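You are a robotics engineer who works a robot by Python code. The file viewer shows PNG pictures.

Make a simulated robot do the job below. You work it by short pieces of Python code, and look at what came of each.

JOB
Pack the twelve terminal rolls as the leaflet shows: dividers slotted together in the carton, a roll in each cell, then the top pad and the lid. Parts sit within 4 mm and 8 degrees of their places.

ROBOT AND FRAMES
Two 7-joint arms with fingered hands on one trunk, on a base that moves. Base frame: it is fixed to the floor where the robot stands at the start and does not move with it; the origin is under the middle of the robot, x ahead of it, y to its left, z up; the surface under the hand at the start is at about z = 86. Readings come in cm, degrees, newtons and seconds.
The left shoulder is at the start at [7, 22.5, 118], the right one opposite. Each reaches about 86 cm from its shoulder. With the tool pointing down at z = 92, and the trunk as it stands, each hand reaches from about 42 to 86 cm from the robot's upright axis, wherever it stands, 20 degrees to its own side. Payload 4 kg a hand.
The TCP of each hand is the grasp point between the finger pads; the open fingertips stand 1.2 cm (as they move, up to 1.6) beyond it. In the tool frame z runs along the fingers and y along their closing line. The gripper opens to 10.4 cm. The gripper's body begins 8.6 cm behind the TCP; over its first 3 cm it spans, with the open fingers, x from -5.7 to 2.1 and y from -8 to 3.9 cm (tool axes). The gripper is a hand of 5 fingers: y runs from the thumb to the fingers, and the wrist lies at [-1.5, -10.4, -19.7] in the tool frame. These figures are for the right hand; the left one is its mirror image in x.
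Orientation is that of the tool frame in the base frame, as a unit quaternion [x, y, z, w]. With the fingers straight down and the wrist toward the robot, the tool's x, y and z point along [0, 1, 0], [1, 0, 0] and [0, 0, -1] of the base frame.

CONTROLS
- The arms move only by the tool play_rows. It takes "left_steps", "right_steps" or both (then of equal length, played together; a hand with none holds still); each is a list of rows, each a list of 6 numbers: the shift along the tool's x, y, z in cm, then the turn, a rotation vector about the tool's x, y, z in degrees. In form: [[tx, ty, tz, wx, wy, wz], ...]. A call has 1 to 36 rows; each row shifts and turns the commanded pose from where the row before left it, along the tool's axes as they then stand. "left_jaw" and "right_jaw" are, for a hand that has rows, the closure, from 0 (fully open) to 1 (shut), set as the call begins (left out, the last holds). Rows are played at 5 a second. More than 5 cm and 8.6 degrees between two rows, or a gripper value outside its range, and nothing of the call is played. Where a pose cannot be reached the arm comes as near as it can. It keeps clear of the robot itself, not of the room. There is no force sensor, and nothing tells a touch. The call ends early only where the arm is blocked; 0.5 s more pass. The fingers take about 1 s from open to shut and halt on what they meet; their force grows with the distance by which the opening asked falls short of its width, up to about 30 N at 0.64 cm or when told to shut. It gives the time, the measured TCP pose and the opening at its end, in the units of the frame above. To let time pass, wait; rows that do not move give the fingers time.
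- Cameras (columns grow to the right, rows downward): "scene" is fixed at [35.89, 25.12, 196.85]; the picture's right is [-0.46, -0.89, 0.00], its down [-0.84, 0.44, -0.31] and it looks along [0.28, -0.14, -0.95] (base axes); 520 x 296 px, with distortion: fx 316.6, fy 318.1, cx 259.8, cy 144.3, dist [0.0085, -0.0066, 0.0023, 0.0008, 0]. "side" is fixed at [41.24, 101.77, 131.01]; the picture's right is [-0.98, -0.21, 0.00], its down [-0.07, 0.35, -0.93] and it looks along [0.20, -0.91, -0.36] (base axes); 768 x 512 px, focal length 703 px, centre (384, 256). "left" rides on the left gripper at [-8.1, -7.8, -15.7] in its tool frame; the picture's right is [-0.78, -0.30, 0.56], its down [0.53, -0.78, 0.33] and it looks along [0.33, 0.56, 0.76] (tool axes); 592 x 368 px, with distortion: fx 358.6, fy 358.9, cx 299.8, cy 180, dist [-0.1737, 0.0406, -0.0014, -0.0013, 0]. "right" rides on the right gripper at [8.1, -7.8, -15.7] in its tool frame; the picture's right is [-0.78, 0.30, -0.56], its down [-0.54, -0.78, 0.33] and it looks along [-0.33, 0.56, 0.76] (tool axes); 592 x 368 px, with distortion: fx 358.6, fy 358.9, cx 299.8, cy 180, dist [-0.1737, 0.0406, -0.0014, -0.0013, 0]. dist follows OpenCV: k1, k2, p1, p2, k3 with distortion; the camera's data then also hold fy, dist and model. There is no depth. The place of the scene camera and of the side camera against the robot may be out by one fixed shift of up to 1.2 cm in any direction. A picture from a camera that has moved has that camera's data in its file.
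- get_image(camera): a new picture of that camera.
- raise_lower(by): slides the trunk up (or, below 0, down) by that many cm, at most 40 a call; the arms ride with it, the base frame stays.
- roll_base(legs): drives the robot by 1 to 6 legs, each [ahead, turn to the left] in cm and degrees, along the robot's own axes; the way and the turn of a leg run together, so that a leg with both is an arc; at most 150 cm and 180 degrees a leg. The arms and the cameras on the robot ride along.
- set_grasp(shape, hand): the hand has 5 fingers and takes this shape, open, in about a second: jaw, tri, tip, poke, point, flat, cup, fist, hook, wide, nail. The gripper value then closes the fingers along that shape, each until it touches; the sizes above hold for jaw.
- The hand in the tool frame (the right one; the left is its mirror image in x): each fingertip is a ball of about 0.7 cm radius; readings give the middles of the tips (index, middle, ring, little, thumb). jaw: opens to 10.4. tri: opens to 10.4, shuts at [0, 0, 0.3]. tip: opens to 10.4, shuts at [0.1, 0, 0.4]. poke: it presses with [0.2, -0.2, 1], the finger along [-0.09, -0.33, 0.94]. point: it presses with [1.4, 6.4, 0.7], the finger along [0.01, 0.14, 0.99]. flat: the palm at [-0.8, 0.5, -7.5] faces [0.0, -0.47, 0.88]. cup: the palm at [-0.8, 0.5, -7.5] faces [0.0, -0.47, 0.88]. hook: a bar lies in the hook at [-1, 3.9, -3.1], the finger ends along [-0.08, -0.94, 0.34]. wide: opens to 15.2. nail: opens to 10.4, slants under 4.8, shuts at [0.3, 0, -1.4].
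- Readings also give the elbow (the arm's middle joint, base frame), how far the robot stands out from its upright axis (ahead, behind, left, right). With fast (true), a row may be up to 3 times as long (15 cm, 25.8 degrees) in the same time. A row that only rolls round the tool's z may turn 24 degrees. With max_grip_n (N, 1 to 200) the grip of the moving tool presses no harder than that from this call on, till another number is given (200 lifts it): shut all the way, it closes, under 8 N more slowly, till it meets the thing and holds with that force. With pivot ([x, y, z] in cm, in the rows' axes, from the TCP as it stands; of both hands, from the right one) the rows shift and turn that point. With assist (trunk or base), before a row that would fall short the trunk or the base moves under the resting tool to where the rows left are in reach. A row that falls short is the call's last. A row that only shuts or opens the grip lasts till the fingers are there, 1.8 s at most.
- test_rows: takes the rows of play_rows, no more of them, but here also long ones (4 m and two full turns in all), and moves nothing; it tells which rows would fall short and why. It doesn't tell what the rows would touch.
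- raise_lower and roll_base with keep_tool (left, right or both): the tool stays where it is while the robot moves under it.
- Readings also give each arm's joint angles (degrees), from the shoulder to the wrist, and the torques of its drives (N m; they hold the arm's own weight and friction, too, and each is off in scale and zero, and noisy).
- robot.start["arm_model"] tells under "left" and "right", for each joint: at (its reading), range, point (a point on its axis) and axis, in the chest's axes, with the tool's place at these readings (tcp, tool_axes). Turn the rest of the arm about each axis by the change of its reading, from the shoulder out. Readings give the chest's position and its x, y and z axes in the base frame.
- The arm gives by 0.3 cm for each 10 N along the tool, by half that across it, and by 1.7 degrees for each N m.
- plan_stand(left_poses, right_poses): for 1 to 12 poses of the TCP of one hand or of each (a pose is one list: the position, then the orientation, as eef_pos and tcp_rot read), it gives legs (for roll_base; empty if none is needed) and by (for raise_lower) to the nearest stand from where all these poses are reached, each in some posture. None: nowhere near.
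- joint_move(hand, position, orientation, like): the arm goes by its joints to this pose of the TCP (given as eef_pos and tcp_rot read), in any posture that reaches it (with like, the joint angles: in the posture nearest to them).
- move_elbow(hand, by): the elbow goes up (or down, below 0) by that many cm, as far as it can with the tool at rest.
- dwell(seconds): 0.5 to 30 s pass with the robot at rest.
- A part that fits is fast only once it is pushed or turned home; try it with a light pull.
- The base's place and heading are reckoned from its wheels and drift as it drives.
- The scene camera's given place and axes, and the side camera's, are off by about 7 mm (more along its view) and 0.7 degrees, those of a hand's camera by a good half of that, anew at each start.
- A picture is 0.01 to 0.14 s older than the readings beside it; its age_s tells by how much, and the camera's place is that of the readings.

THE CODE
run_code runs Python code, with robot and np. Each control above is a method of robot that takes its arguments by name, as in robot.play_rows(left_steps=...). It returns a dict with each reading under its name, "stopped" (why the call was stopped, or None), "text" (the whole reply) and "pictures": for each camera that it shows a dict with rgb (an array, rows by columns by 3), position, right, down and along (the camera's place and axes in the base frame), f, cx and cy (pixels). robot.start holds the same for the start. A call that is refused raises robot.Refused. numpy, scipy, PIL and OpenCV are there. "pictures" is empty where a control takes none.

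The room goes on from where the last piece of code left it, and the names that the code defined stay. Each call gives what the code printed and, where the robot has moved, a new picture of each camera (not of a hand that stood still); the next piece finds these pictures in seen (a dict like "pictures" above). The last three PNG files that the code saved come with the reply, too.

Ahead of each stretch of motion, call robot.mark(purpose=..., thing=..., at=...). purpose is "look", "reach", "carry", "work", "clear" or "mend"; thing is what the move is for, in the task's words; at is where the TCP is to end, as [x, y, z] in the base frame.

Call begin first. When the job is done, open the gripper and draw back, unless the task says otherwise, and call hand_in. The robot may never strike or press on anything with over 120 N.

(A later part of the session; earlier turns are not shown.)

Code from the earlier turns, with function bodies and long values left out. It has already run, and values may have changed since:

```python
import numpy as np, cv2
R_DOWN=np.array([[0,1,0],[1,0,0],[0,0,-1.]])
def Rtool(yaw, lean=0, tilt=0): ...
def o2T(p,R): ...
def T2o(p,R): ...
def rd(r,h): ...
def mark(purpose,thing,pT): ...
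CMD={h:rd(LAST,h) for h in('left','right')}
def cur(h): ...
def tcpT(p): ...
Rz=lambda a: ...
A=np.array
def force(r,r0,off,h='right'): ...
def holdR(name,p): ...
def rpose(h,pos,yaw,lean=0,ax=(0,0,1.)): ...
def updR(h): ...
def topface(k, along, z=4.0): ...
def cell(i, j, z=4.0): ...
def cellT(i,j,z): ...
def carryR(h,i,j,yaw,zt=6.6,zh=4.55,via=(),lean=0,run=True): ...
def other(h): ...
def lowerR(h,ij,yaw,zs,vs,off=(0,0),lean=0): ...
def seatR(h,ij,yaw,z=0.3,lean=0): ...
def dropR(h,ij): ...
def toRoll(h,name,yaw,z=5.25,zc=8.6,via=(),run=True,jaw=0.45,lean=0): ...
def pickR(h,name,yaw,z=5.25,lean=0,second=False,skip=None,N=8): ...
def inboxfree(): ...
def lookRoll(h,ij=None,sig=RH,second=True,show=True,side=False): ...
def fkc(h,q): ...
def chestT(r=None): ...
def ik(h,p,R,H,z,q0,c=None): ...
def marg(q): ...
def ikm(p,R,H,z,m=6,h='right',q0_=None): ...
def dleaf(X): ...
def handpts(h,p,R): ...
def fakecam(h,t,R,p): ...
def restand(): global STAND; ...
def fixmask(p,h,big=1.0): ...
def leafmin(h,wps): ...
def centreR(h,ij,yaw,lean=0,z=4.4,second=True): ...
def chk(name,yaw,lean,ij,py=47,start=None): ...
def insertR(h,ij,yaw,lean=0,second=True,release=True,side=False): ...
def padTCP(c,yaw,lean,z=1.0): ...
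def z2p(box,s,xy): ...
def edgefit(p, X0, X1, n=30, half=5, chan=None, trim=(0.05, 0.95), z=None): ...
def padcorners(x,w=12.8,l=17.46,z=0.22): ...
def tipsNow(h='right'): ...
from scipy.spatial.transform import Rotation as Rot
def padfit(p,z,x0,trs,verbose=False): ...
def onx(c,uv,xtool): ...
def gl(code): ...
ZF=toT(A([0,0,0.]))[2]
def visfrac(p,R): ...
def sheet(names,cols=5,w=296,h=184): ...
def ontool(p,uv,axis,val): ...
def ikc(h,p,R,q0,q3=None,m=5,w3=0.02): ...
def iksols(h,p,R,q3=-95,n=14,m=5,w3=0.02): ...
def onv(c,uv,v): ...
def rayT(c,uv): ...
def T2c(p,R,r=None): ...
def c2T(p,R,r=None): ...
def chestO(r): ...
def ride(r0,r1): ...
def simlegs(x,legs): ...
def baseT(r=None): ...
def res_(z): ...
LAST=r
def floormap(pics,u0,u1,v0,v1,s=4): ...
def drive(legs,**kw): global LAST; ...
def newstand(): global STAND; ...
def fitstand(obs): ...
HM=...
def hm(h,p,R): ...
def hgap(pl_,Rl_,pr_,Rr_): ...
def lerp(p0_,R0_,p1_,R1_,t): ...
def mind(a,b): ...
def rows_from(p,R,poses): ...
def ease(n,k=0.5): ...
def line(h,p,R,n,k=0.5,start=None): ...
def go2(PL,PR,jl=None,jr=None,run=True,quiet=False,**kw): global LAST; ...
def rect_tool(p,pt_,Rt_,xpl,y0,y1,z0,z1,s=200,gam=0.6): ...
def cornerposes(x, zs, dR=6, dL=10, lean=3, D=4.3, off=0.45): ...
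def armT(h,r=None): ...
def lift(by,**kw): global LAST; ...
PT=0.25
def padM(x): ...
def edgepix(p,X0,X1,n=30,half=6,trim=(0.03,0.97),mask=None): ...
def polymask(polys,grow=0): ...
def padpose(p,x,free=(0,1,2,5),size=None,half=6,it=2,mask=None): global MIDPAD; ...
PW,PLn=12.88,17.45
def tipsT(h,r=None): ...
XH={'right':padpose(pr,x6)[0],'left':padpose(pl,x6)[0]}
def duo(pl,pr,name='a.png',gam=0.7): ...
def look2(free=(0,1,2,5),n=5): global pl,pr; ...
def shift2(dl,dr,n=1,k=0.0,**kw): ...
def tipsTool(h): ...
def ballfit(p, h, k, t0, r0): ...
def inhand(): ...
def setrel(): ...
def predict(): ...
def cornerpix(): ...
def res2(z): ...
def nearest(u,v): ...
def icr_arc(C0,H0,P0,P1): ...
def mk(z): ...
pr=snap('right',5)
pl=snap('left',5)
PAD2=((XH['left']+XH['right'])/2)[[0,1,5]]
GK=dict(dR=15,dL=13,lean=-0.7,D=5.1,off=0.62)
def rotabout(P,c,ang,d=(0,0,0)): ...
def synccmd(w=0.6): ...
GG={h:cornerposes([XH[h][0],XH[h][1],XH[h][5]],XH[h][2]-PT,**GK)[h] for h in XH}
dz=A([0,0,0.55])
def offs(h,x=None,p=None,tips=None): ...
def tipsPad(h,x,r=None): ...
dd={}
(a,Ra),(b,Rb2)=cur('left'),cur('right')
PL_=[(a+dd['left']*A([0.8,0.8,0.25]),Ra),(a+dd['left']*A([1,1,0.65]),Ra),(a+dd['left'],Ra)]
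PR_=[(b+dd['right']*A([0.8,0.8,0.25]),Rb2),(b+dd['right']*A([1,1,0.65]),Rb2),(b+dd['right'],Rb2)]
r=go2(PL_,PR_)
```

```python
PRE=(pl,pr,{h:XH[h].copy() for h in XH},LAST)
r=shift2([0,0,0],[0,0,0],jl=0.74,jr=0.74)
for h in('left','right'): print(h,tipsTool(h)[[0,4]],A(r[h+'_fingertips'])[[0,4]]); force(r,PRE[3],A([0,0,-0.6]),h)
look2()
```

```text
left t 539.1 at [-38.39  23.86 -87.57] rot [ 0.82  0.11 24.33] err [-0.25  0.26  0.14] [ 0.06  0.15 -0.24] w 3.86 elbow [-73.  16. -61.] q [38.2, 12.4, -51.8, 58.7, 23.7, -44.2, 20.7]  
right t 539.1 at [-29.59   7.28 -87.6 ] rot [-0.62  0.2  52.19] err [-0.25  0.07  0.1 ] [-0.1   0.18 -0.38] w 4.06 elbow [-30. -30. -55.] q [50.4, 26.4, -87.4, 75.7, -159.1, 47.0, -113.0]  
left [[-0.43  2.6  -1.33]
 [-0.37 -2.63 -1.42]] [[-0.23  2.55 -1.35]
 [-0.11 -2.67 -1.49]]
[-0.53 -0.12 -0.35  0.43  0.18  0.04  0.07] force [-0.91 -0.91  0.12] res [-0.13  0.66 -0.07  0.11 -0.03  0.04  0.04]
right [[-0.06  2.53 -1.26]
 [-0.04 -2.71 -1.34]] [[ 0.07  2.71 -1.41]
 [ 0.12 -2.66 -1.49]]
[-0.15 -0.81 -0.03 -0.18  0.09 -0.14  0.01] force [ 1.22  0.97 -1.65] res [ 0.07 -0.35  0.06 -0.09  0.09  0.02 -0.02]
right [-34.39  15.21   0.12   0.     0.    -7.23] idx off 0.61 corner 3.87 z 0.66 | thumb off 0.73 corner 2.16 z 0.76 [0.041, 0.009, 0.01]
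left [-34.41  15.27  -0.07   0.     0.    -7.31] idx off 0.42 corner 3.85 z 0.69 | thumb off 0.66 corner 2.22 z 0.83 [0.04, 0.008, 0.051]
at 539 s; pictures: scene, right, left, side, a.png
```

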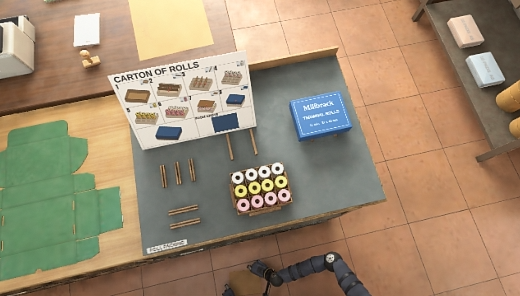

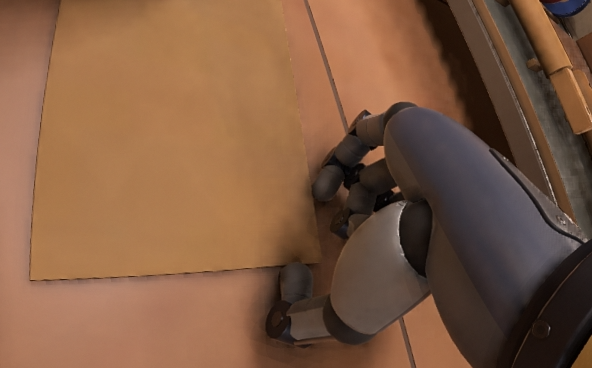

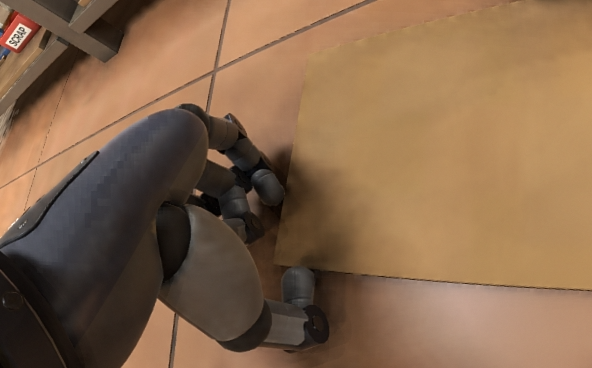

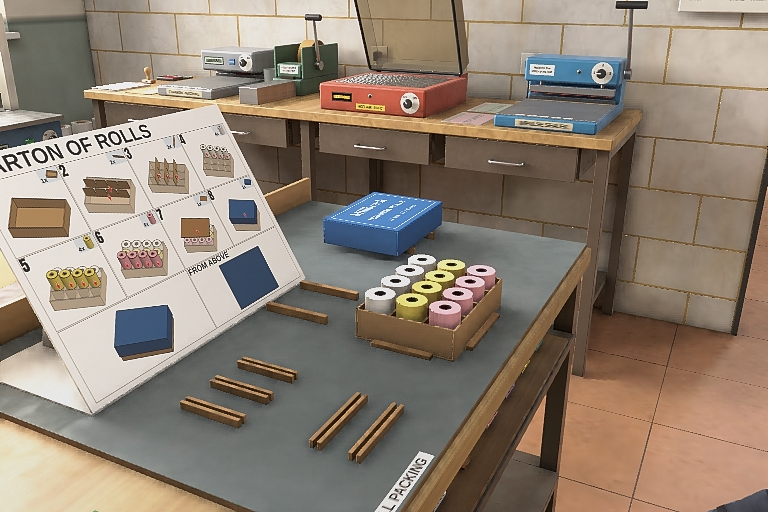

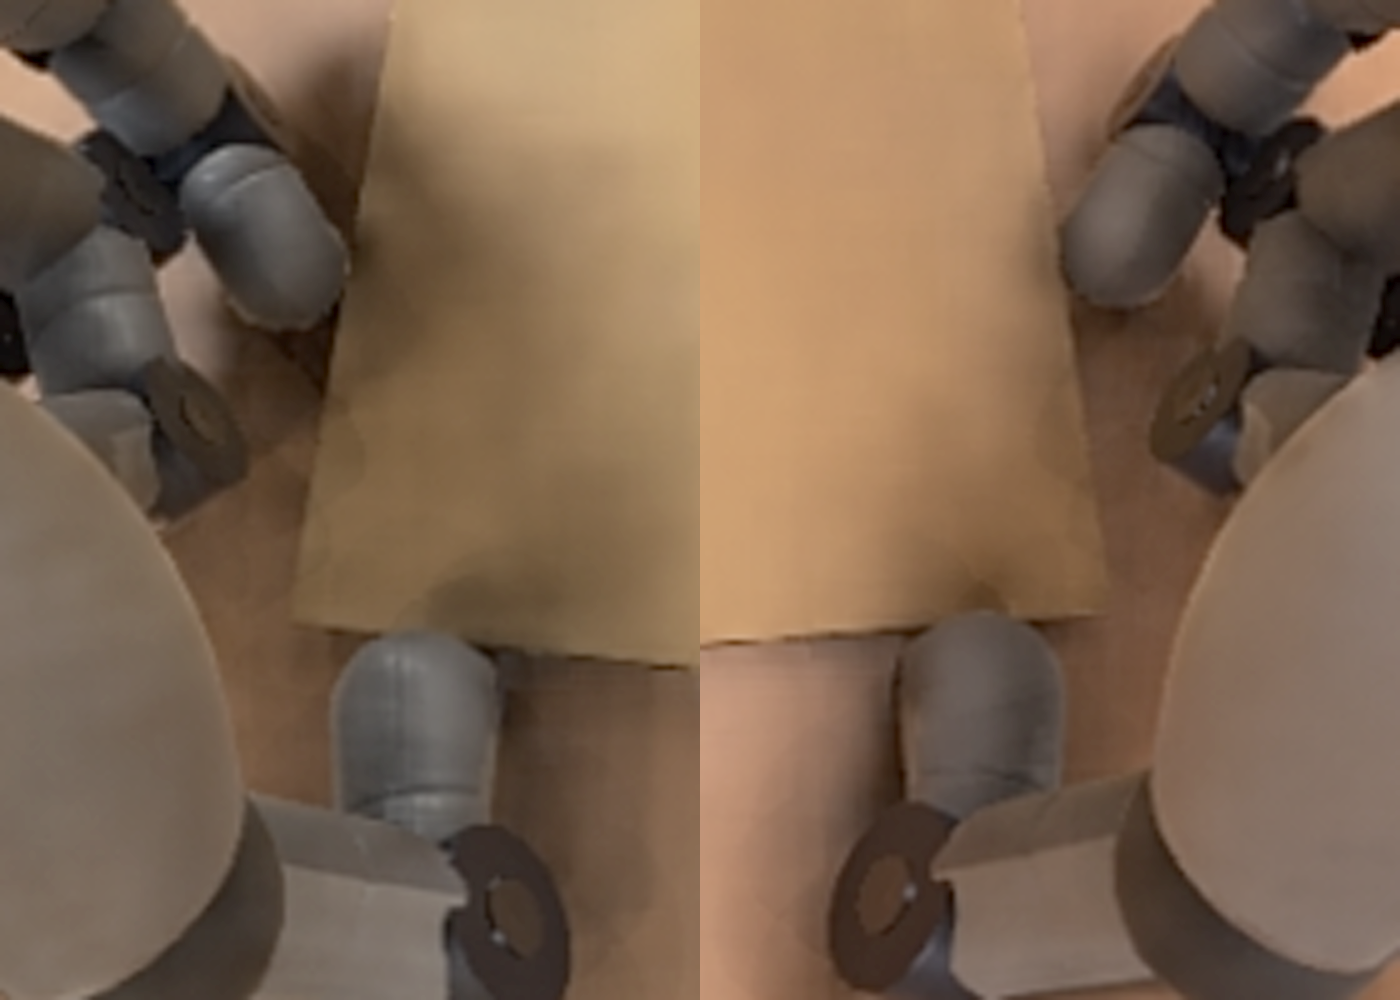

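```python
look2()
for h in ('left','right'): print(h, offs(h), LAST[h+'_fingertips'])
print(LAST['text'])
print({k:v for k,v in pl.items() if k!='rgb'})
```

```text
76.],
        [146., 110.,  74.]],

       [[182., 163., 139.],
        [162., 143., 120.],
        [137., 117.,  95.],
        ...,
        [154., 116.,  80.],
        [152., 115.,  78.],
        [151., 114.,  76.]],

       ...,

       [[  9.,   4.,   1.],
        [ 12.,   7.,   3.],
        [ 20.,  15.,   9.],
        ...,
        [200., 151., 119.],
        [200., 150., 118.],
        [200., 150., 118.]],

       [[  8.,   3.,   2.],
        [  8.,   4.,   1.],
        [ 10.,   6.,   1.],
        ...,
        [200., 151., 120.],
        [198., 149., 117.],
        [201., 151., 119.]],

       [[  7.,   5.,   3.],
        [  9.,   5.,   4.],
        [  8.,   4.,   1.],
        ...,
        [199., 151., 119.],
        [197., 149., 117.],
        [199., 150., 119.]]], shape=(368, 592, 3), dtype=float32), array([[[ 95.,  79.,  64.],
        [ 96.,  80.,  65.],
        [ 94.,  79.,  64.],
        ...,
        [106.,  79.,  52.],
        [104.,  77.,  50.],
        [104.,  77.,  51.]],

       [[115.,  99.,  82.],
        [ 98.,  82.,  66.],
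        [ 93.,  78.,  62.],
        ...,
        [111.,  83.,  55.],
        [111.,  83.,  56.],
        [108.,  81.,  53.]],

       [[138., 123., 104.],
        [124., 109.,  91.],
        [101.,  86.,  70.],
        ...,
        [115.,  86.,  58.],
        [115.,  86.,  58.],
        [114.,  85.,  57.]],

       ...,

       [[  5.,   3.,   1.],
        [  7.,   4.,   1.],
        [ 12.,  10.,   5.],
        ...,
        [152., 113.,  89.],
        [151., 113.,  88.],
        [151., 113.,  88.]],

       [[  4.,   2.,   1.],
        [  5.,   3.,   0.],
        [  8.,   5.,   1.],
        ...,
        [151., 113.,  89.],
        [150., 112.,  88.],
        [149., 111.,  87.]],

       [[  5.,   3.,   1.],
        [  5.,   3.,   0.],
        [  6.,   2.,   0.],
        ...,
        [150., 113.,  89.],
        [151., 112.,  89.],
        [150., 110.,  86.]]], shape=(368, 592, 3), dtype=float32), array([[[105.,  88.,  72.],
        [104.,  87.,  72.],
        [105.,  88.,  72.],
        ...,
        [118.,  89.,  58.],
        [116.,  87.,  57.],
        [115.,  87.,  58.]],

       [[125., 109.,  91.],
        [107.,  90.,  73.],
        [102.,  85.,  69.],
        ...,
        [122.,  91.,  61.],
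        [122.,  92.,  61.],
        [120.,  91.,  60.]],

       [[151., 137., 116.],
        [136., 120., 101.],
        [113.,  97.,  79.],
        ...,
        [128.,  96.,  65.],
        [126.,  95.,  63.],
        [125.,  94.,  63.]],

       ...,

       [[  6.,   3.,   2.],
        [  7.,   5.,   2.],
        [ 15.,  12.,   7.],
        ...,
        [168., 125.,  99.],
        [167., 125.,  98.],
        [166., 125.,  98.]],

       [[  6.,   3.,   2.],
        [  8.,   5.,   3.],
        [  6.,   3.,   0.],
        ...,
        [167., 125.,  98.],
        [166., 125.,  98.],
        [167., 125.,  99.]],

       [[  6.,   4.,   3.],
        [  6.,   3.,   2.],
        [  7.,   4.,   2.],
        ...,
        [168., 125.,  99.],
        [167., 124.,  99.],
        [165., 124.,  99.]]], shape=(368, 592, 3), dtype=float32), array([[[119., 100.,  82.],
        [119., 100.,  82.],
        [118., 100.,  82.],
        ...,
        [133., 100.,  66.],
        [131.,  98.,  64.],
        [132.,  99.,  65.]],

       [[142., 123., 103.],
        [121., 103.,  83.],
        [119., 101.,  82.],
        ...,
        [137., 104.,  69.],
        [137., 104.,  70.],
        [138., 104.,  70.]],

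       [[172., 153., 131.],
        [154., 136., 114.],
        [127., 109.,  88.],
        ...,
        [143., 109.,  73.],
        [142., 108.,  73.],
        [142., 107.,  73.]],

       ...,

       [[  8.,   4.,   1.],
        [ 12.,   7.,   4.],
        [ 18.,  14.,   8.],
        ...,
        [187., 140., 110.],
        [187., 140., 111.],
        [186., 140., 111.]],

       [[ 10.,   5.,   4.],
        [  9.,   4.,   2.],
        [ 11.,   6.,   2.],
        ...,
        [186., 139., 109.],
        [186., 139., 110.],
        [187., 140., 111.]],

       [[  8.,   4.,   2.],
        [  8.,   4.,   2.],
        [  7.,   4.,   0.],
        ...,
        [185., 139., 109.],
        [187., 140., 111.],
        [187., 138., 110.]]], shape=(368, 592, 3), dtype=float32), array([[[109.,  91.,  75.],
        [109.,  92.,  75.],
        [111.,  94.,  76.],
        ...,
        [123.,  91.,  61.],
        [122.,  90.,  60.],
        [120.,  88.,  58.]],

       [[132., 115.,  96.],
        [112.,  95.,  76.],
        [108.,  91.,  73.],
        ...,
        [128.,  96.,  65.],
        [128.,  96.,  64.],
        [126.,  94.,  62.]],

       [[159., 142., 121.],
        [141., 124., 103.],
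        [119., 101.,  82.],
        ...,
        [133., 100.,  68.],
        [133., 100.,  67.],
        [131.,  98.,  65.]],

       ...,

       [[  7.,   3.,   1.],
        [  9.,   4.,   1.],
        [ 16.,  11.,   6.],
        ...,
        [176., 131., 104.],
        [173., 128., 101.],
        [173., 130., 102.]],

       [[  7.,   3.,   2.],
        [  7.,   3.,   1.],
        [  9.,   4.,   0.],
        ...,
        [173., 129., 102.],
        [174., 129., 102.],
        [174., 130., 102.]],

       [[  7.,   4.,   1.],
        [  8.,   5.,   3.],
        [  8.,   4.,   0.],
        ...,
        [174., 130., 102.],
        [174., 129., 102.],
        [172., 128., 100.]]], shape=(368, 592, 3), dtype=float32)], 'stand': 7, 'cam': 'left', 'r': {'stopped': None, 'text': "t: 539.1\nleft_eef_pos: [27.26, 45.72, -0.62]\nleft_tcp_rot: [0.661, 0.75, 0.004, -0.006]\nleft_gripper_width: 3.86\nleft_shape: nail\nleft_fingertips: [[-0.23, 2.55, -1.35], [0.94, -0.48, -4.7], [2.59, -0.71, -5.52], [3.5, -0.79, -6.27], [-0.11, -2.67, -1.49]]\nleft_joint angles: [38.2, 12.4, -51.8, 58.7, 23.7, -44.2, 20.7]\nleft_joint torques: [12.26, -1.5, 2.3, 3.7, -0.03, 0.41, 0.09]\nleft_elbow: [-13.26, 48.08, 26.3]\nright_eef_pos: [30.8, 27.28, -0.65]\nright_tcp_rot: [0.461, 0.887, -0.004, 0.004]\nright_gripper_width: 4.06\nright_shape: nail\nright_fingertips: [[0.07, 2.71, -1.41], [-0.8, -0.42, -4.7], [-2.5, -0.73, -5.6], [-3.63, -0.91, -6.17], [0.12, -2.66, -1.49]]\nright_joint angles: [50.4, 26.4, -87.4, 75.7, -159.1, 47.0, -113.0]\nright_joint torques: [12.25, 0.8, 4.6, 2.97, -0.25, -0.34, -0.06]\nright_elbow: [17.14, -7.59, 32.07]\nleft joints allow a turn about the tool's z of: [50.0, -70.0]\nright joints allow a turn about the tool's z of: [100.0, -30.0]\ntrunk travel left (down, up): [-0.8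, 93.2]\nrobot x, y, heading: [-26.3, 10.7, 26.6]\nstands out: [69.6, 27.0, 36.2, 42.3]\nchest position: [-25.84, 10.49, 51.24]\nchest axes: [[0.895, 0.446, 0.0001], [-0.446, 0.895, 0.0], [-0.0001, 0.0, 1.0]]", 't': 539.1, 'left_eef_pos': [27.26, 45.72, -0.62], 'left_tcp_rot': [0.661, 0.75, 0.004, -0.006], 'left_gripper_width': 3.86, 'left_shape': 'nail', 'left_fingertips': [[-0.23, 2.55, -1.35], [0.94, -0.48, -4.7], [2.59, -0.71, -5.52], [3.5, -0.79, -6.27], [-0.11, -2.67, -1.49]], 'left_joint angles': [38.2, 12.4, -51.8, 58.7, 23.7, -44.2, 20.7], 'left_joint torques': [12.26, -1.5, 2.3, 3.7, -0.03, 0.41, 0.09], 'left_elbow': [-13.26, 48.08, 26.3], 'right_eef_pos': [30.8, 27.28, -0.65], 'right_tcp_rot': [0.461, 0.887, -0.004, 0.004], 'right_gripper_width': 4.06, 'right_shape': 'nail', 'right_fingertips': [[0.07, 2.71, -1.41], [-0.8, -0.42, -4.7], [-2.5, -0.73, -5.6], [-3.63, -0.91, -6.17], [0.12, -2.66, -1.49]], 'right_joint angles': [50.4, 26.4, -87.4, 75.7, -159.1, 47.0, -113.0], 'right_joint torques': [12.25, 0.8, 4.6, 2.97, -0.25, -0.34, -0.06], 'right_elbow': [17.14, -7.59, 32.07], "left joints allow a turn about the tool's z of": [50.0, -70.0], "right joints allow a turn about the tool's z of": [100.0, -30.0], 'trunk travel left (down, up)': [-0.8, 93.2], 'robot x, y, heading': [-26.3, 10.7, 26.6], 'stands out': [69.6, 27.0, 36.2, 42.3], 'chest position': [-25.84, 10.49, 51.24], 'chest axes': [[0.895, 0.446, 0.0001], [-0.446, 0.895, 0.0], [-0.0001, 0.0, 1.0]], 'pictures': {}}}
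at 539 s; pictures: a.png
```

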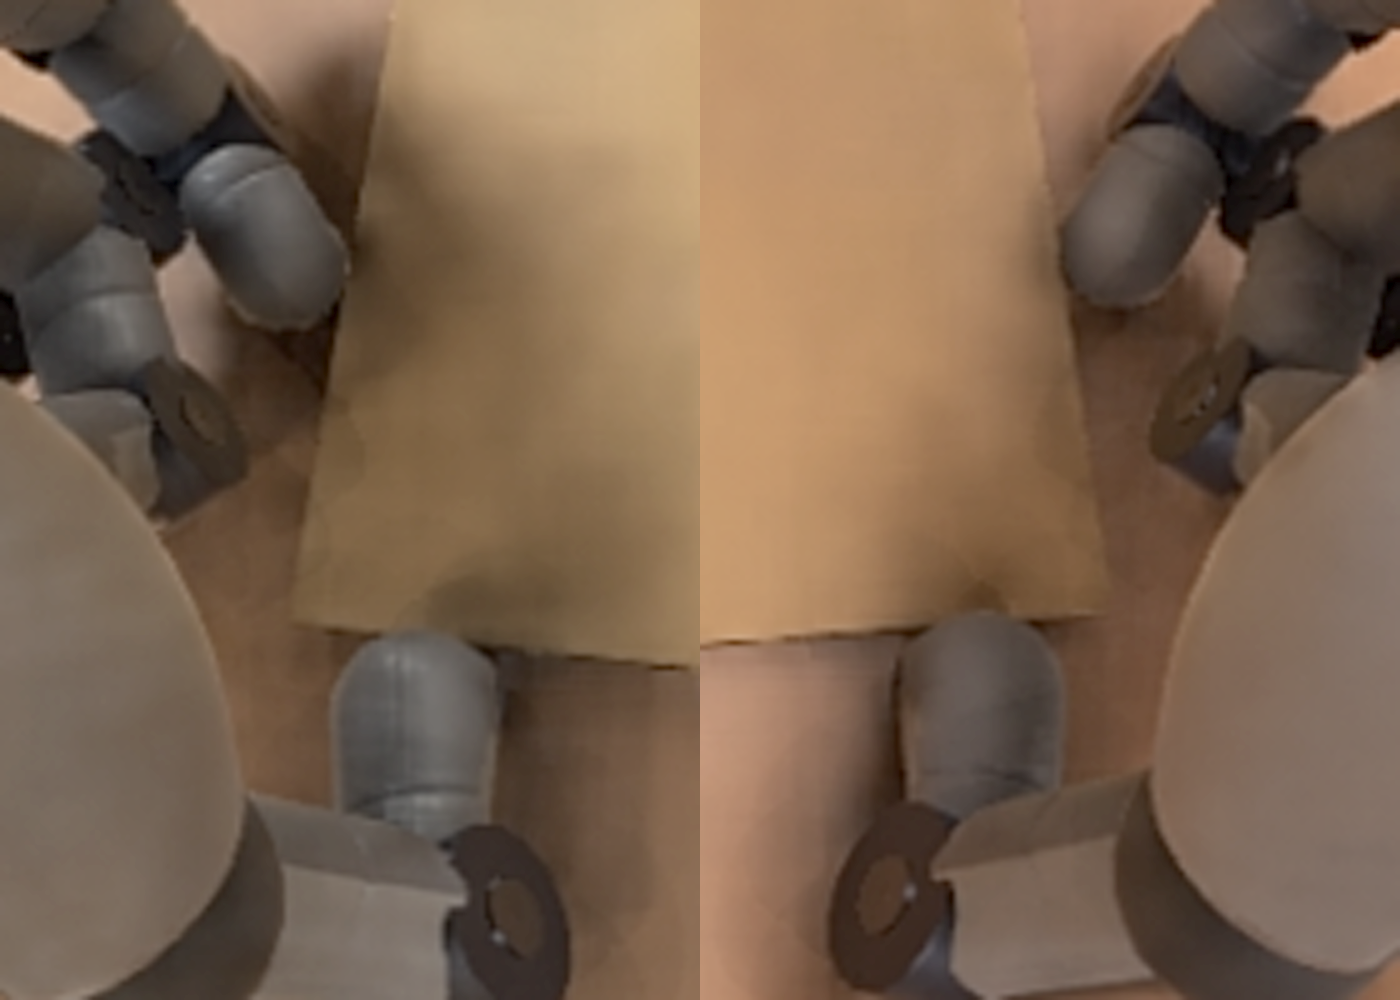

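```python
r=robot.get_image(camera='left')
print(r['text'][:1500])
np.set_printoptions(precision=2,suppress=True)
for h in ('left','right'): print(h, offs(h), XH[h], cur(h)[0], o2T(*rd(LAST,h))[0])
```

```text
taken
left [0.42 3.84 0.68 0.67 2.22 0.82] [-34.41  15.26 -86.77   0.     0.    -7.36] [-38.15  23.6  -87.71] [-38.39  23.86 -87.57]
right [0.61 3.87 0.66 0.73 2.16 0.76] [-34.39  15.21 -86.58   0.     0.    -7.22] [-29.33   7.21 -87.7 ] [-29.59   7.28 -87.6 ]
at 539 s; pictures: none, as the robot has not moved
```

```python
def rep():
    for h in ('left','right'):
        m=o2T(*rd(LAST,h)); c_=cur(h)
        print(h,'offs',offs(h),'open',LAST[h+'_gripper_width'],'meas-cmd',m[0]-c_[0],'rot',np.degrees(Rot.from_matrix(m[1]@c_[1].T).as_rotvec()),'tips',A(LAST[h+'_fingertips'])[[0,4]].ravel(),'tq',LAST[h+'_joint torques'])
rep()
a_,b_=cur('left')[0],cur('right')[0]
dd=(b_-a_); dd[2]=0; dd/=np.linalg.norm(dd); print(dd)
mark('mend','top pad',a_+0.3*dd)
shift2(0.3*dd,-0.3*dd,n=2)
look2(); rep()
```

```text
left offs [0.42 3.84 0.68 0.67 2.22 0.82] open 3.86 meas-cmd [-0.25  0.26  0.14] rot [ 0.06  0.15 -0.24] tips [-0.23  2.55 -1.35 -0.11 -2.67 -1.49] tq [12.26, -1.5, 2.3, 3.7, -0.03, 0.41, 0.09]
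right offs [0.61 3.87 0.66 0.73 2.16 0.76] open 4.06 meas-cmd [-0.25  0.07  0.1 ] rot [-0.1   0.18 -0.38] tips [ 0.07  2.71 -1.41  0.12 -2.66 -1.49] tq [12.25, 0.8, 4.6, 2.97, -0.25, -0.34, -0.06]
[ 0.47 -0.88  0.  ]
left t 540.0 at [-37.88  23.36 -87.42] rot [ 0.64 -0.2  24.17] err [0.12 0.02 0.29] [ 0.03 -0.21 -0.41] w 3.19 elbow [-73.  16. -60.] q [38.1, 12.1, -51.8, 58.9, 23.3, -44.3, 21.0]  
right t 540.0 at [-29.73   7.65 -87.49] rot [-0.51 -0.01 52.19] err [-0.26  0.18  0.21] [ 0.12  0.14 -0.38] w 2.68 elbow [-30. -30. -55.] q [50.4, 25.8, -87.4, 75.3, -159.2, 47.0, -112.9]  
right [-46.69  15.55  14.9    0.     0.    -6.07] idx off 11.85 corner 4.24 z -14.05 | thumb off -0.95 corner -9.84 z -13.94 []
left [-49.37   4.79  14.68   0.     0.    -6.61] idx off 12.04 corner 17.47 z -13.77 | thumb off -13.64 corner -9.64 z -13.63 []
left offs [ 12.04  17.47 -13.77 -13.64  -9.64 -13.63] open 3.19 meas-cmd [0.12 0.02 0.29] rot [ 0.03 -0.21 -0.41] tips [-0.16  2.   -1.37 -0.26 -2.52 -1.53] tq [10.74, -0.08, 1.7, 2.36, -0.04, -0.11, -0.01]
right offs [ 11.85   4.24 -14.05  -0.95  -9.84 -13.94] open 2.68 meas-cmd [-0.26  0.18  0.21] rot [ 0.12  0.14 -0.38] tips [ 0.24  1.77 -1.5   0.23 -2.09 -1.62] tq [12.65, 1.7, 4.38, 2.2, -0.44, -0.16, -0.08]
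at 540 s; pictures: scene, right, left, side, a.png
```

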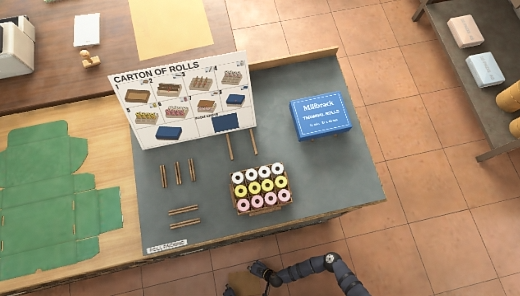

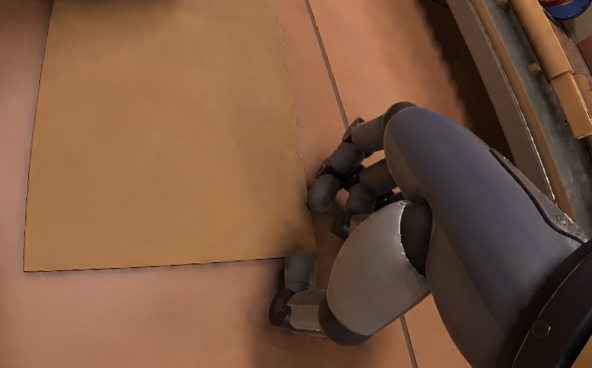

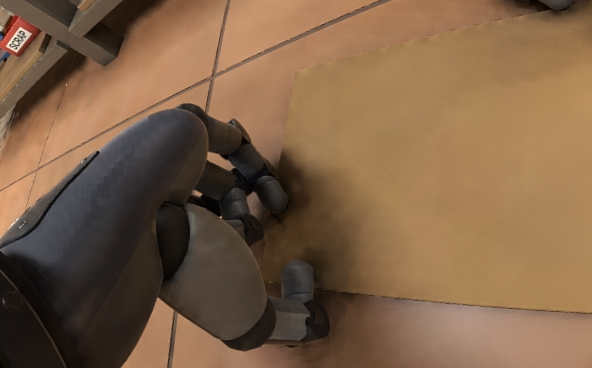

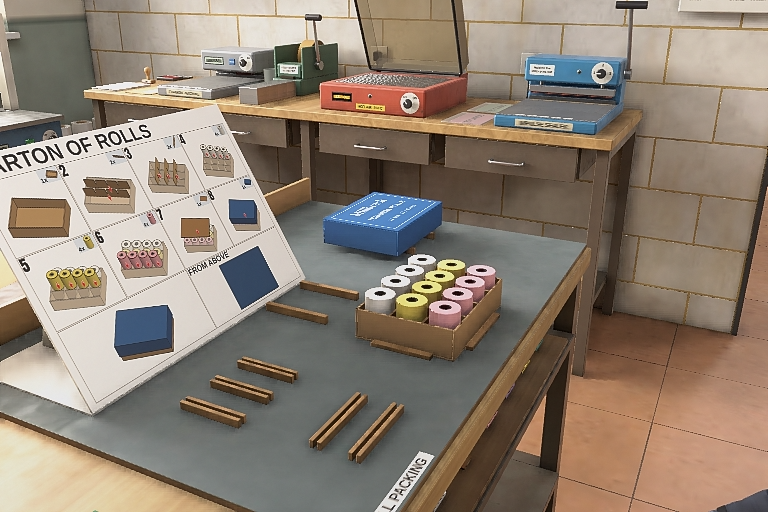

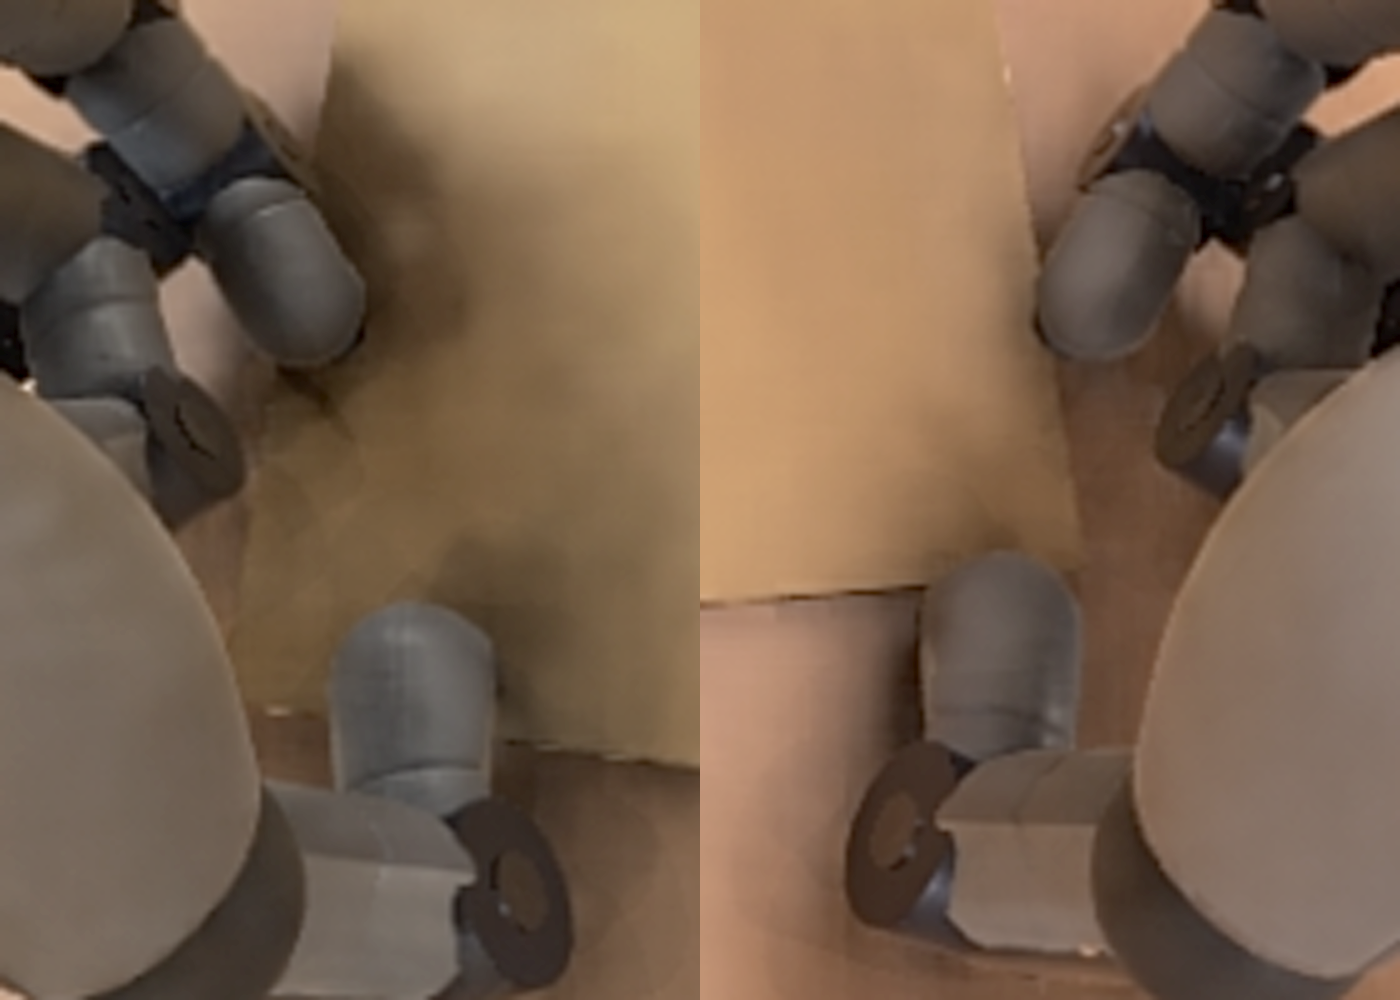

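```python
print(HM)
for h,p in (('left',pl),('right',pr)):
    for du,dv in((-0.6,0.9),(-0.3,0.6),(-0.8,0.6)):
        x0=A([-34.4+du,15.23+dv,ZF+PT+(0.0 if h=='left' else 0.1),0,0,-7.3])
        try:
            x,info=padpose(p,x0,free=(0,1,2,5),half=10); print(h,x,info, offs(h,x))
        except Exception as e: print(h,e)
```

```text
[[  0.15   3.    -1.4    0.7 ]
 [  0.3    4.2   -2.5    0.9 ]
 [  0.5    4.8   -4.8    1.  ]
 [  0.6    3.    -8.6    1.4 ]
 [ -1.     3.5   -4.5    1.  ]
 [ -2.8    3.    -5.     1.  ]
 [ -4.5    2.5   -6.     1.  ]
 [ -4.     1.5   -9.5    1.5 ]
 [  0.15  -3.1   -1.45   0.7 ]
 [  0.    -5.6   -3.     1.15]
 [  0.    -5.    -6.3    1.5 ]
 [  0.    -4.5  -10.     2.3 ]
 [ -1.5   -1.   -11.     3.5 ]
 [ -1.5   -5.   -15.     4.  ]
 [ -1.5  -10.4  -19.7    4.5 ]
 [  8.5   -8.5  -16.6    2.4 ]
 [  4.    -9.   -18.     1.  ]]
left [-34.77  15.97 -86.7    0.     0.    -6.85] [(0, np.float64(1.0), 25, 0.006, 0.045), (0, np.float64(-1.0), 18, -0.0, 0.011), (1, np.float64(1.0), 12, -0.005, 0.031)] [-0.75  4.22  0.9  -0.4   3.17  1.05]
left [-34.77  15.96 -86.7    0.     0.    -6.85] [(0, np.float64(1.0), 25, 0.003, 0.043), (0, np.float64(-1.0), 17, 0.001, 0.011), (1, np.float64(1.0), 11, -0.015, 0.029)] [-0.75  4.22  0.9  -0.4   3.17  1.05]
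left [-34.78  15.94 -86.68   0.     0.    -6.8 ] [(0, np.float64(1.0), 24, -0.003, 0.051), (0, np.float64(-1.0), 17, -0.002, 0.012), (1, np.float64(1.0), 11, -0.015, 0.027)] [-0.72  4.23  0.88 -0.41  3.14  1.03]
right [-34.87  15.9  -86.72   0.     0.    -6.82] [(0, np.float64(1.0), 22, -0.003, 0.042), (1, np.float64(-1.0), 26, -0.001, 0.009), (0, np.float64(-1.0), 21, 0.002, 0.008)] [0.22 2.73 0.86 0.59 1.75 0.98]
right [-34.87  15.9  -86.73   0.     0.    -6.84] [(0, np.float64(1.0), 22, -0.003, 0.056), (1, np.float64(-1.0), 26, -0.0, 0.008), (0, np.float64(-1.0), 21, 0.002, 0.008)] [0.22 2.73 0.87 0.58 1.75 0.98]
right [-34.87  15.9  -86.73   0.     0.    -6.82] [(0, np.float64(1.0), 22, -0.001, 0.059), (1, np.float64(-1.0), 27, -0.001, 0.016), (0, np.float64(-1.0), 21, 0.002, 0.007)] [0.22 2.73 0.87 0.59 1.75 0.98]
at 540 s; pictures: none, as the robot has not moved
```

```python
XP=A([-34.82,15.93,-6.83])
for h in XH: XH[h]=A([XP[0],XP[1],ZF+PT,0,0,XP[2]])
print(R_DOWN, Rtool(0,0,10)[:,1], Rtool(0,10,0)[:,2])
def liftpose(XP,th,tau=-5,dl=0.45,vo=1.5,NT=A([-0.1,-2.15,-0.69]),zf=ZF,c=0.12,lean=0):
    # left TCP pose with the thumb's nail tip NT on the pad's near edge, pad tilted th about its far bottom edge
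    M=Rz(XP[2]); B=np.r_[XP[:2],zf]+M@A([PW/2,vo,0]); t=np.radians(th)
    C=B+M@A([-(PW-dl)*np.cos(t)+c*np.sin(t),0,(PW-dl)*np.sin(t)+c*(np.cos(t)-1)])
    R=Rtool(XP[2],lean,tau)
    return C-R@NT,R
def postpose(XP,yaw=78,lean=-6,tilt=-15,back=0,up=0,vo=1.5,TIP=A([1.4,6.4,0.0]),zf=ZF):
    M=Rz(XP[2]); C=np.r_[XP[:2],zf]+M@A([PW/2+0.55+back,vo,0.7+up])
    R=Rtool(yaw,lean,tilt); return C-R@TIP,R
for tau in(-5,5): print(tau, liftpose(XP,0,tau)[1][:,1])
for l in(-6,6):
  for t in (-15,15): print(l,t,postpose(XP,83,l,t)[1][:,2])
print(baseT(), chestT()[0], armT('left')[[1,3,5]], armT('right')[[1,3,5]])
```

```text
[[ 0.  1.  0.]
 [ 1.  0.  0.]
 [ 0.  0. -1.]] [ 0.98  0.   -0.17] [ 0.    0.17 -0.98]
-5 [ 0.99 -0.12  0.09]
5 [ 0.99 -0.12 -0.09]
-6 -15 [ 0.13  0.24 -0.96]
-6 15 [ 0.07 -0.27 -0.96]
6 -15 [-0.07  0.27 -0.96]
6 15 [-0.13 -0.24 -0.96]
[-79.28 -25.37  43.71] [-78.81 -25.46 -35.69] [[-89.25  -4.37 -35.67]
 [-77.67  14.09 -60.54]
 [-48.09  20.31 -67.72]] [[-58.23 -36.97 -35.68]
 [-32.44 -29.76 -55.08]
 [-35.07  -1.55 -67.81]]
at 540 s; pictures: none, as the robot has not moved
```

```python
def chestfor(b,dz=0):
    c0,Rc=chestT(); b0=baseT(); Rr=Rz(b[2]-b0[2])
    return np.r_[b[:2],c0[2]+dz]+Rr@np.r_[c0[:2]-b0[:2],0], Rr@Rc
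def ikT(h,P,ch,q0,q3=None):
    c0,Rc=ch; q,e,J=ikc(h,(P[0]-c0)@Rc,Rc.T@P[1],q0,q3); return q,e,c0+J@Rc.T
ql0,qr0=A(LAST['left_joint angles']),A(LAST['right_joint angles'])
for fw,tn in((0,0),(8,0),(10,-8),(12,-15)):
    b,=[baseT()]; a=np.radians(b[2]+tn/2); b=A([b[0]+fw*np.cos(a),b[1]+fw*np.sin(a),b[2]+tn]); ch=chestfor(b); print('base',b)
    q=ql0
    for th,tau in((0,-5),(45,-5),(101,-5),(101,10)):
        q,e,J=ikT('left',liftpose(XP,th,tau),ch,q,ql0[2]); print('  L',th,tau,q.round(0),round(e,2),'elbow',J[3].round(0),'wrist-axis',np.linalg.norm(J[5][:2]-b[:2]).round(0),'reach',np.linalg.norm(J[5]-J[1]).round(1))
    for yw in(70,80):
        q,e,J=ikT('right',postpose(XP,yw,6,-15),ch,qr0,qr0[2]); print('  R',yw,q.round(0),round(e,2),'elbow',J[3].round(0),'wrist',J[5].round(0),'reach',np.linalg.norm(J[5]-J[1]).round(1))
```

```text
base [-79.28 -25.37  43.71]
  L 0 -5 [ 36.  15. -52.  62.  55. -39. -26.] 0.0 elbow [-80.  15. -61.] wrist-axis 55.0 reach 57.0
  L 45 -5 [ 43.  15. -52.  69.  51. -49. -16.] 0.0 elbow [-77.  16. -59.] wrist-axis 56.0 reach 55.0
  L 101 -5 [ 58.  -6. -52.  34.  57. -45. -27.] 0.0 elbow [-65.  12. -52.] wrist-axis 62.0 reach 62.4
  L 101 10 [ 69. -18. -54.   9.  59. -49. -31.] 1.22 elbow [-60.   7. -46.] wrist-axis 64.0 reach 64.1
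  R 70 [  41.   27.  -75.   67. -159.   17. -135.] 0.1 elbow [-34. -33. -58.] wrist [-31.  -5. -72.] reach 55.6
  R 80 [  53.   28.  -96.   61. -116.    3. -167.] 0.1 elbow [-31. -30. -54.] wrist [-27.  -5. -72.] reach 57.3
base [-73.5  -19.84  43.71]
  L 0 -5 [ 25.  22. -52.  82.  42. -42. -12.] 0.0 elbow [-81.  19. -63.] wrist-axis 47.0 reach 50.8
  L 45 -5 [ 33.  21. -52.  90.  41. -53.  -4.] 0.0 elbow [-78.  21. -61.] wrist-axis 48.0 reach 48.2
  L 101 -5 [ 45.   4. -52.  68.  41. -54.  -7.] 0.0 elbow [-66.  18. -58.] wrist-axis 54.0 reach 55.4
  L 101 10 [ 52.  -4. -52.  53.  40. -66.  -9.] 0.0 elbow [-61.  17. -55.] wrist-axis 58.0 reach 59.0
  R 70 [  17.   27.  -47.   85. -159.   27. -159.] 0.32 elbow [-36. -35. -64.] wrist [-30.  -5. -72.] reach 50.0
  R 80 [  39.   37.  -81.   80. -159.   13. -137.] 0.04 elbow [-27. -32. -57.] wrist [-27.  -5. -72.] reach 51.5
base [-71.59 -18.98  35.71]
  L 0 -5 [ 19.  35. -52.  93.  37. -38.   1.] 0.0 elbow [-80.  24. -62.] wrist-axis 45.0 reach 47.0
  L 45 -5 [ 28.  35. -52. 101.  38. -51.   7.] 0.0 elbow [-77.  26. -60.] wrist-axis 47.0 reach 43.7
  L 101 -5 [ 40.  18. -52.  83.  39. -55.   3.] 0.0 elbow [-66.  23. -59.] wrist-axis 53.0 reach 50.5
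  L 101 10 [ 47.  11. -52.  73.  41. -70.   1.] 0.0 elbow [-61.  21. -57.] wrist-axis 56.0 reach 54.0
  R 70 [  21.   21.  -55.   82. -159.   28. -160.] 0.29 elbow [-36. -35. -64.] wrist [-30.  -5. -72.] reach 51.0
  R 80 [  44.   28.  -87.   78. -157.   14. -139.] 0.0 elbow [-27. -33. -57.] wrist [-27.  -5. -72.] reach 52.4
base [-69.6  -18.28  28.71]
  L 0 -5 [ 13.  46. -52. 101.  28. -33.  16.] 0.0 elbow [-79.  28. -59.] wrist-axis 44.0 reach 43.7
  L 45 -5 [ 23.  48. -52. 111.  34. -46.  19.] 0.0 elbow [-76.  30. -57.] wrist-axis 45.0 reach 39.8
  L 101 -5 [ 36.  31. -52.  95.  38. -55.  13.] 0.0 elbow [-65.  27. -58.] wrist-axis 51.0 reach 46.1
  L 101 10 [ 42.  24. -52.  86.  42. -71.   9.] 0.0 elbow [-61.  25. -58.] wrist-axis 54.0 reach 49.4
  R 70 [  24.   16.  -61.   79. -159.   28. -162.] 0.26 elbow [-36. -35. -65.] wrist [-30.  -5. -72.] reach 51.8
  R 80 [  43.   21.  -87.   75. -148.   15. -152.] 0.0 elbow [-28. -33. -59.] wrist [-27.  -5. -72.] reach 53.2
at 540 s; pictures: none, as the robot has not moved
```

```python
def postpose(XP,yaw=None,lean=10,tilt=0,back=0,up=0,vo=-3.3,MID=A([0.25,0,-0.3]),zf=ZF):
    # right TCP pose: middle between index and thumb tip centres MID (tool frame) stands behind the far edge
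    M=Rz(XP[2]); C=np.r_[XP[:2],zf]+M@A([PW/2+0.55+back,vo,0.75+up])
    R=Rtool(XP[2]+90 if yaw is None else yaw,lean,tilt); return C-R@MID,R
b=baseT(); FW=7.0; dfw=FW*A([np.cos(np.radians(b[2])),np.sin(np.radians(b[2])),0])
HL=liftpose(XP,0,-5,dl=-0.6,vo=0.8); HL=(HL[0]+A([0,0,2.0]),HL[1])
HR=postpose(XP,back=0.5,up=2.0)
print(HL[0],HR[0],hgap(*HL,*HR))
ch=chestfor(np.r_[b[:2]+dfw[:2],b[2]])
for yw in(78,83):
  for ln in(8,12):
    for tl in (0,5):
      q,e,J=ikT('right',postpose(XP,yw,ln,tl),ch,qr0,qr0[2]); print('  R',yw,ln,tl,q.round(0),round(e,2),'elbow',J[3].round(0),'wrist',J[5].round(0))
(a,Ra),(b_,Rb_)=cur('left'),cur('right')
up=A([0,0,2.0])
PL=line('left',a+up,Ra,1)+line('left',HL[0]-dfw,HL[1],7,0.4,start=(a+up,Ra)); PR=line('right',b_+up,Rb_,1)+line('right',HR[0]-dfw,HR[1],7,0.4,start=(b_+up,Rb_))
go2(PL,PR,run=False); print(mind(PL,PR))
for th in (0,20,45,60,80,97): print(th,hgap(*liftpose(XP,th,vo=0.8),*postpose(XP,back=0 if th<70 else 1.7)))
```

```text
[-39.52  17.4  -85.45] [-27.58  11.74 -84.54] (np.float64(6.6), 2, 2)
  R 78 8 0 [  52.   31.  -87.   76. -126.   29. -156.] 0.0 elbow [-26. -27. -54.] wrist [-26.   1. -67.]
  R 78 8 5 [  53.   29.  -87.   73. -120.   34. -161.] 0.0 elbow [-26. -26. -53.] wrist [-26.   2. -66.]
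  R 78 12 0 [  52.   31.  -87.   74. -115.   27. -164.] 0.0 elbow [-26. -27. -54.] wrist [-25.   0. -68.]
  R 78 12 5 [  55.   29.  -90.   71. -109.   31. -167.] 0.04 elbow [-26. -26. -53.] wrist [-24.   2. -67.]
  R 83 8 0 [  54.   31.  -91.   74. -116.   26. -167.] 0.04 elbow [-25. -27. -53.] wrist [-25.   1. -67.]
  R 83 8 5 [  60.   28.  -98.   72. -110.   29. -167.] 0.13 elbow [-25. -24. -51.] wrist [-25.   3. -66.]
  R 83 12 0 [  63.   30. -105.   72. -103.   18. -167.] 0.35 elbow [-24. -25. -50.] wrist [-24.   1. -67.]
  R 83 12 5 [  66.   27. -109.   71.  -99.   22. -167.] 0.64 elbow [-24. -23. -49.] wrist [-24.   2. -67.]
8 rows; gap 1.1 every row is in reach
left fingertips at the last pose, as now bent (base frame): [[19.6, 35.9, 3.1], [17.5, 38.1, 6.3], [17.9, 39.6, 7.1], [18.1, 40.7, 7.6], [15.5, 37.8, 2.8]]
right fingertips at the last pose, as now bent (base frame): [[28.3, 29.5, 3.9], [29.0, 26.8, 7.1], [30.5, 25.8, 7.5], [31.5, 25.2, 7.9], [26.8, 25.9, 4.0]]
[1.1, 1.5, 2.5, 4.4, 6.7, 6.5, 6.4, 6.6]
0 (np.float64(5.1), 2, 2)
20 (np.float64(4.4), 2, 3)
45 (np.float64(2.5), 1, 3)
60 (np.float64(2.0), 0, 3)
80 (np.float64(1.9), 1, 12)
97 (np.float64(1.4), 0, 12)
at 540 s; pictures: scene, side
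```

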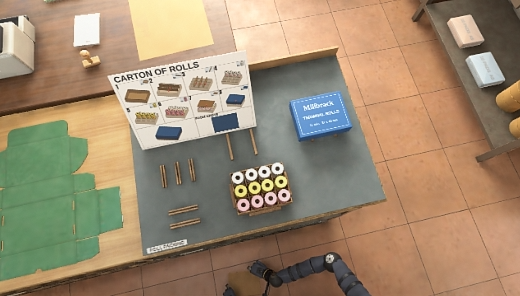

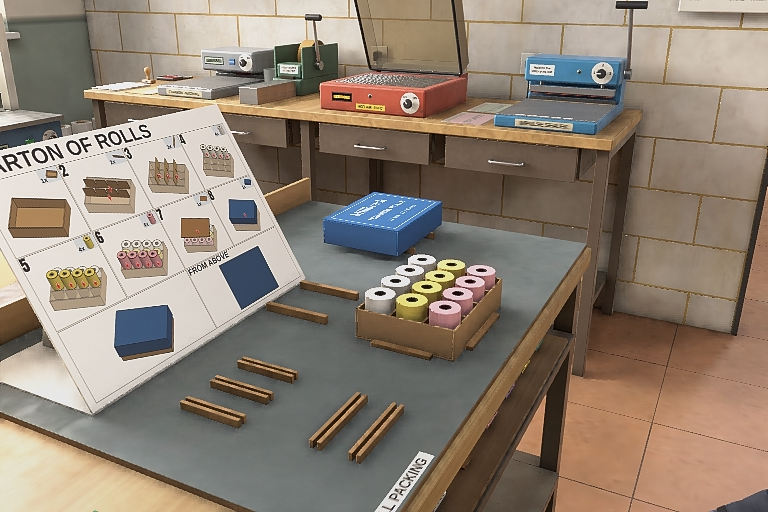

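```python
HMO=HM.copy(); HMO[0]=[0.5,5.9,0.3,0.7]; HMO[1]=[0.5,5.8,-1.8,0.85]; HMO[2]=[0.5,5.3,-4.2,1.0]; HMO[8]=[0,-6,0.2,0.8]; HMO[9]=[0,-5.8,-2.8,1.1]
def dens(H,chains=((0,1,2,3),(8,9,10,11))):
    o=[H]
    for ch_ in chains:
        for i,j in zip(ch_[:-1],ch_[1:]): o.append(A([H[i]*(1-t)+H[j]*t for t in(1/3,2/3)]))
    return np.vstack(o)
def hpts(h,P,H): return P[0]+(H[:,:3]*A([1 if h=='right' else -1,1,1]))@P[1].T
def gap2(PL,HL_,PR,HR_):
    a,b=dens(HL_),dens(HR_); D=np.linalg.norm(hpts('left',PL,a)[:,None]-hpts('right',PR,b)[None],axis=2)-a[:,3][:,None]-b[:,3][None]
    i,j=np.unravel_index(D.argmin(),D.shape); return round(float(D.min()),1),int(i),int(j)
def padframe(XP,th,zf=ZF):
    M=Rz(XP[2]); B=np.r_[XP[:2],zf]+M@A([PW/2,0,0]); t=np.radians(th)
    Rp=M@A([[np.cos(t),0,np.sin(t)],[0,1,0],[-np.sin(t),0,np.cos(t)]])
    return B+Rp@A([-PW/2,0,PT/2]),Rp
def padgap(h,P,H,F):
    a=dens(H); X=(hpts(h,P,a)-F[0])@F[1]; d=np.linalg.norm(np.maximum(np.abs(X)-A([PW/2,PLn/2,PT/2]),0),axis=1)-a[:,3]; i=d.argmin(); return round(float(d[i]),2),int(i),X[i].round(1)
def postpose(XP,yaw=75,lean=10,tilt=3,back=0,up=0,vo=0.8,TIP=A([0.5,5.9,0.3]),zf=ZF):
    M=Rz(XP[2]); C=np.r_[XP[:2],zf]+M@A([PW/2+0.53+back,vo,0.7+up])
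    R=Rtool(yaw,lean,tilt); return C-R@TIP,R
for yw in(72,76):
  for ln in(8,12):
    q,e,J=ikT('right',postpose(XP,yw,ln),ch,qr0,qr0[2]); print('R',yw,ln,q.round(0),round(e,2),'elbow',J[3].round(0),'wrist',J[5].round(0))
    for th,bk in ((0,0),(45,0),(60,0),(70,0.5),(80,1.2),(90,1.9),(97,2.2),(102,2.2),(106,2.2)):
        PR_=postpose(XP,yw,ln,back=bk); print('    ',th,bk,gap2(liftpose(XP,min(th,97),vo=1.4),HM,PR_,HMO),padgap('right',PR_,HMO,padframe(XP,th)))
```

```text
R 72 8 [  51.   33.  -87.   83. -135.   35. -142.] 0.0 elbow [-26. -29. -53.] wrist [-28.  -0. -66.]
     0 0 (4.9, 2, 20) (-0.0, 0, array([7. , 0.8, 0.6]))
     45 0 (2.7, 1, 3) (-0.08, 0, array([6.3, 0.8, 0.7]))
     60 0 (2.3, 17, 3) (-0.14, 0, array([6.1, 0.8, 0.7]))
     70 0.5 (2.4, 0, 3) (0.26, 0, array([6.1, 0.8, 1.1]))
     80 1.2 (2.8, 0, 3) (0.88, 0, array([6.1, 0.8, 1.7]))
     90 1.9 (3.3, 0, 3) (-0.0, 11, array([-4.9, -9.2,  2.4]))
     97 2.2 (3.2, 8, 3) (-1.05, 11, array([-5.2, -9.2,  1.3]))
     102 2.2 (3.2, 8, 3) (-1.76, 11, array([-5.2, -9.2,  0.2]))
     106 2.2 (3.2, 8, 3) (-2.2, 12, array([-6.4, -6.1,  1.4]))
R 72 12 [  52.   34.  -87.   81. -127.   32. -147.] 0.0 elbow [-25. -29. -53.] wrist [-27.  -1. -66.]
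     0 0 (5.2, 2, 19) (-0.0, 0, array([7. , 0.8, 0.6]))
     45 0 (3.3, 1, 3) (-0.08, 0, array([6.3, 0.8, 0.7]))
     60 0 (2.7, 18, 3) (-0.14, 0, array([6.1, 0.8, 0.7]))
     70 0.5 (2.7, 0, 3) (0.26, 0, array([6.1, 0.8, 1.1]))
     80 1.2 (2.9, 0, 3) (0.88, 0, array([6.1, 0.8, 1.7]))
     90 1.9 (3.2, 0, 3) (0.74, 11, array([-4.7, -9.4,  3.1]))
     97 2.2 (3.6, 0, 3) (-0.31, 11, array([-5.1, -9.4,  2. ]))
     102 2.2 (3.6, 0, 3) (-1.21, 11, array([-5.2, -9.4,  1. ]))
     106 2.2 (3.6, 0, 3) (-1.63, 11, array([-5.3, -9.4,  0.2]))
R 76 8 [  52.   33.  -87.   81. -129.   34. -151.] 0.0 elbow [-25. -28. -53.] wrist [-27.  -0. -66.]
     0 0 (5.0, 2, 20) (-0.0, 0, array([7. , 0.8, 0.6]))
     45 0 (2.8, 1, 3) (-0.08, 0, array([6.3, 0.8, 0.7]))
     60 0 (2.3, 18, 3) (-0.14, 0, array([6.1, 0.8, 0.7]))
     70 0.5 (2.4, 0, 3) (0.26, 0, array([6.1, 0.8, 1.1]))
     80 1.2 (2.7, 0, 3) (0.88, 0, array([6.1, 0.8, 1.7]))
     90 1.9 (3.2, 0, 3) (0.68, 11, array([-4.9, -9.2,  3.1]))
     97 2.2 (3.3, 8, 3) (-0.41, 11, array([-5.3, -9.2,  2. ]))
     102 2.2 (3.3, 8, 3) (-1.36, 11, array([-5.4, -9.2,  0.9]))
     106 2.2 (3.3, 8, 3) (-1.81, 11, array([-5.4, -9.2,  0.1]))
R 76 12 [  52.   34.  -87.   79. -119.   31. -158.] 0.0 elbow [-25. -29. -53.] wrist [-25.  -0. -66.]
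     0 0 (5.2, 2, 19) (-0.0, 0, array([7. , 0.8, 0.6]))
     45 0 (3.4, 1, 3) (-0.08, 0, array([6.3, 0.8, 0.7]))
     60 0 (2.7, 18, 3) (-0.14, 0, array([6.1, 0.8, 0.7]))
     70 0.5 (2.7, 0, 3) (0.26, 0, array([6.1, 0.8, 1.1]))
     80 1.2 (2.8, 0, 3) (0.88, 0, array([6.1, 0.8, 1.7]))
     90 1.9 (3.1, 0, 3) (1.42, 11, array([-4.7, -9.3,  3.8]))
     97 2.2 (3.3, 0, 12) (0.34, 11, array([-5.2, -9.3,  2.7]))
     102 2.2 (3.3, 0, 12) (-0.64, 11, array([-5.4, -9.3,  1.7]))
     106 2.2 (3.3, 0, 12) (-1.37, 11, array([-5.5, -9.3,  0.8]))
at 540 s; pictures: none, as the robot has not moved
```

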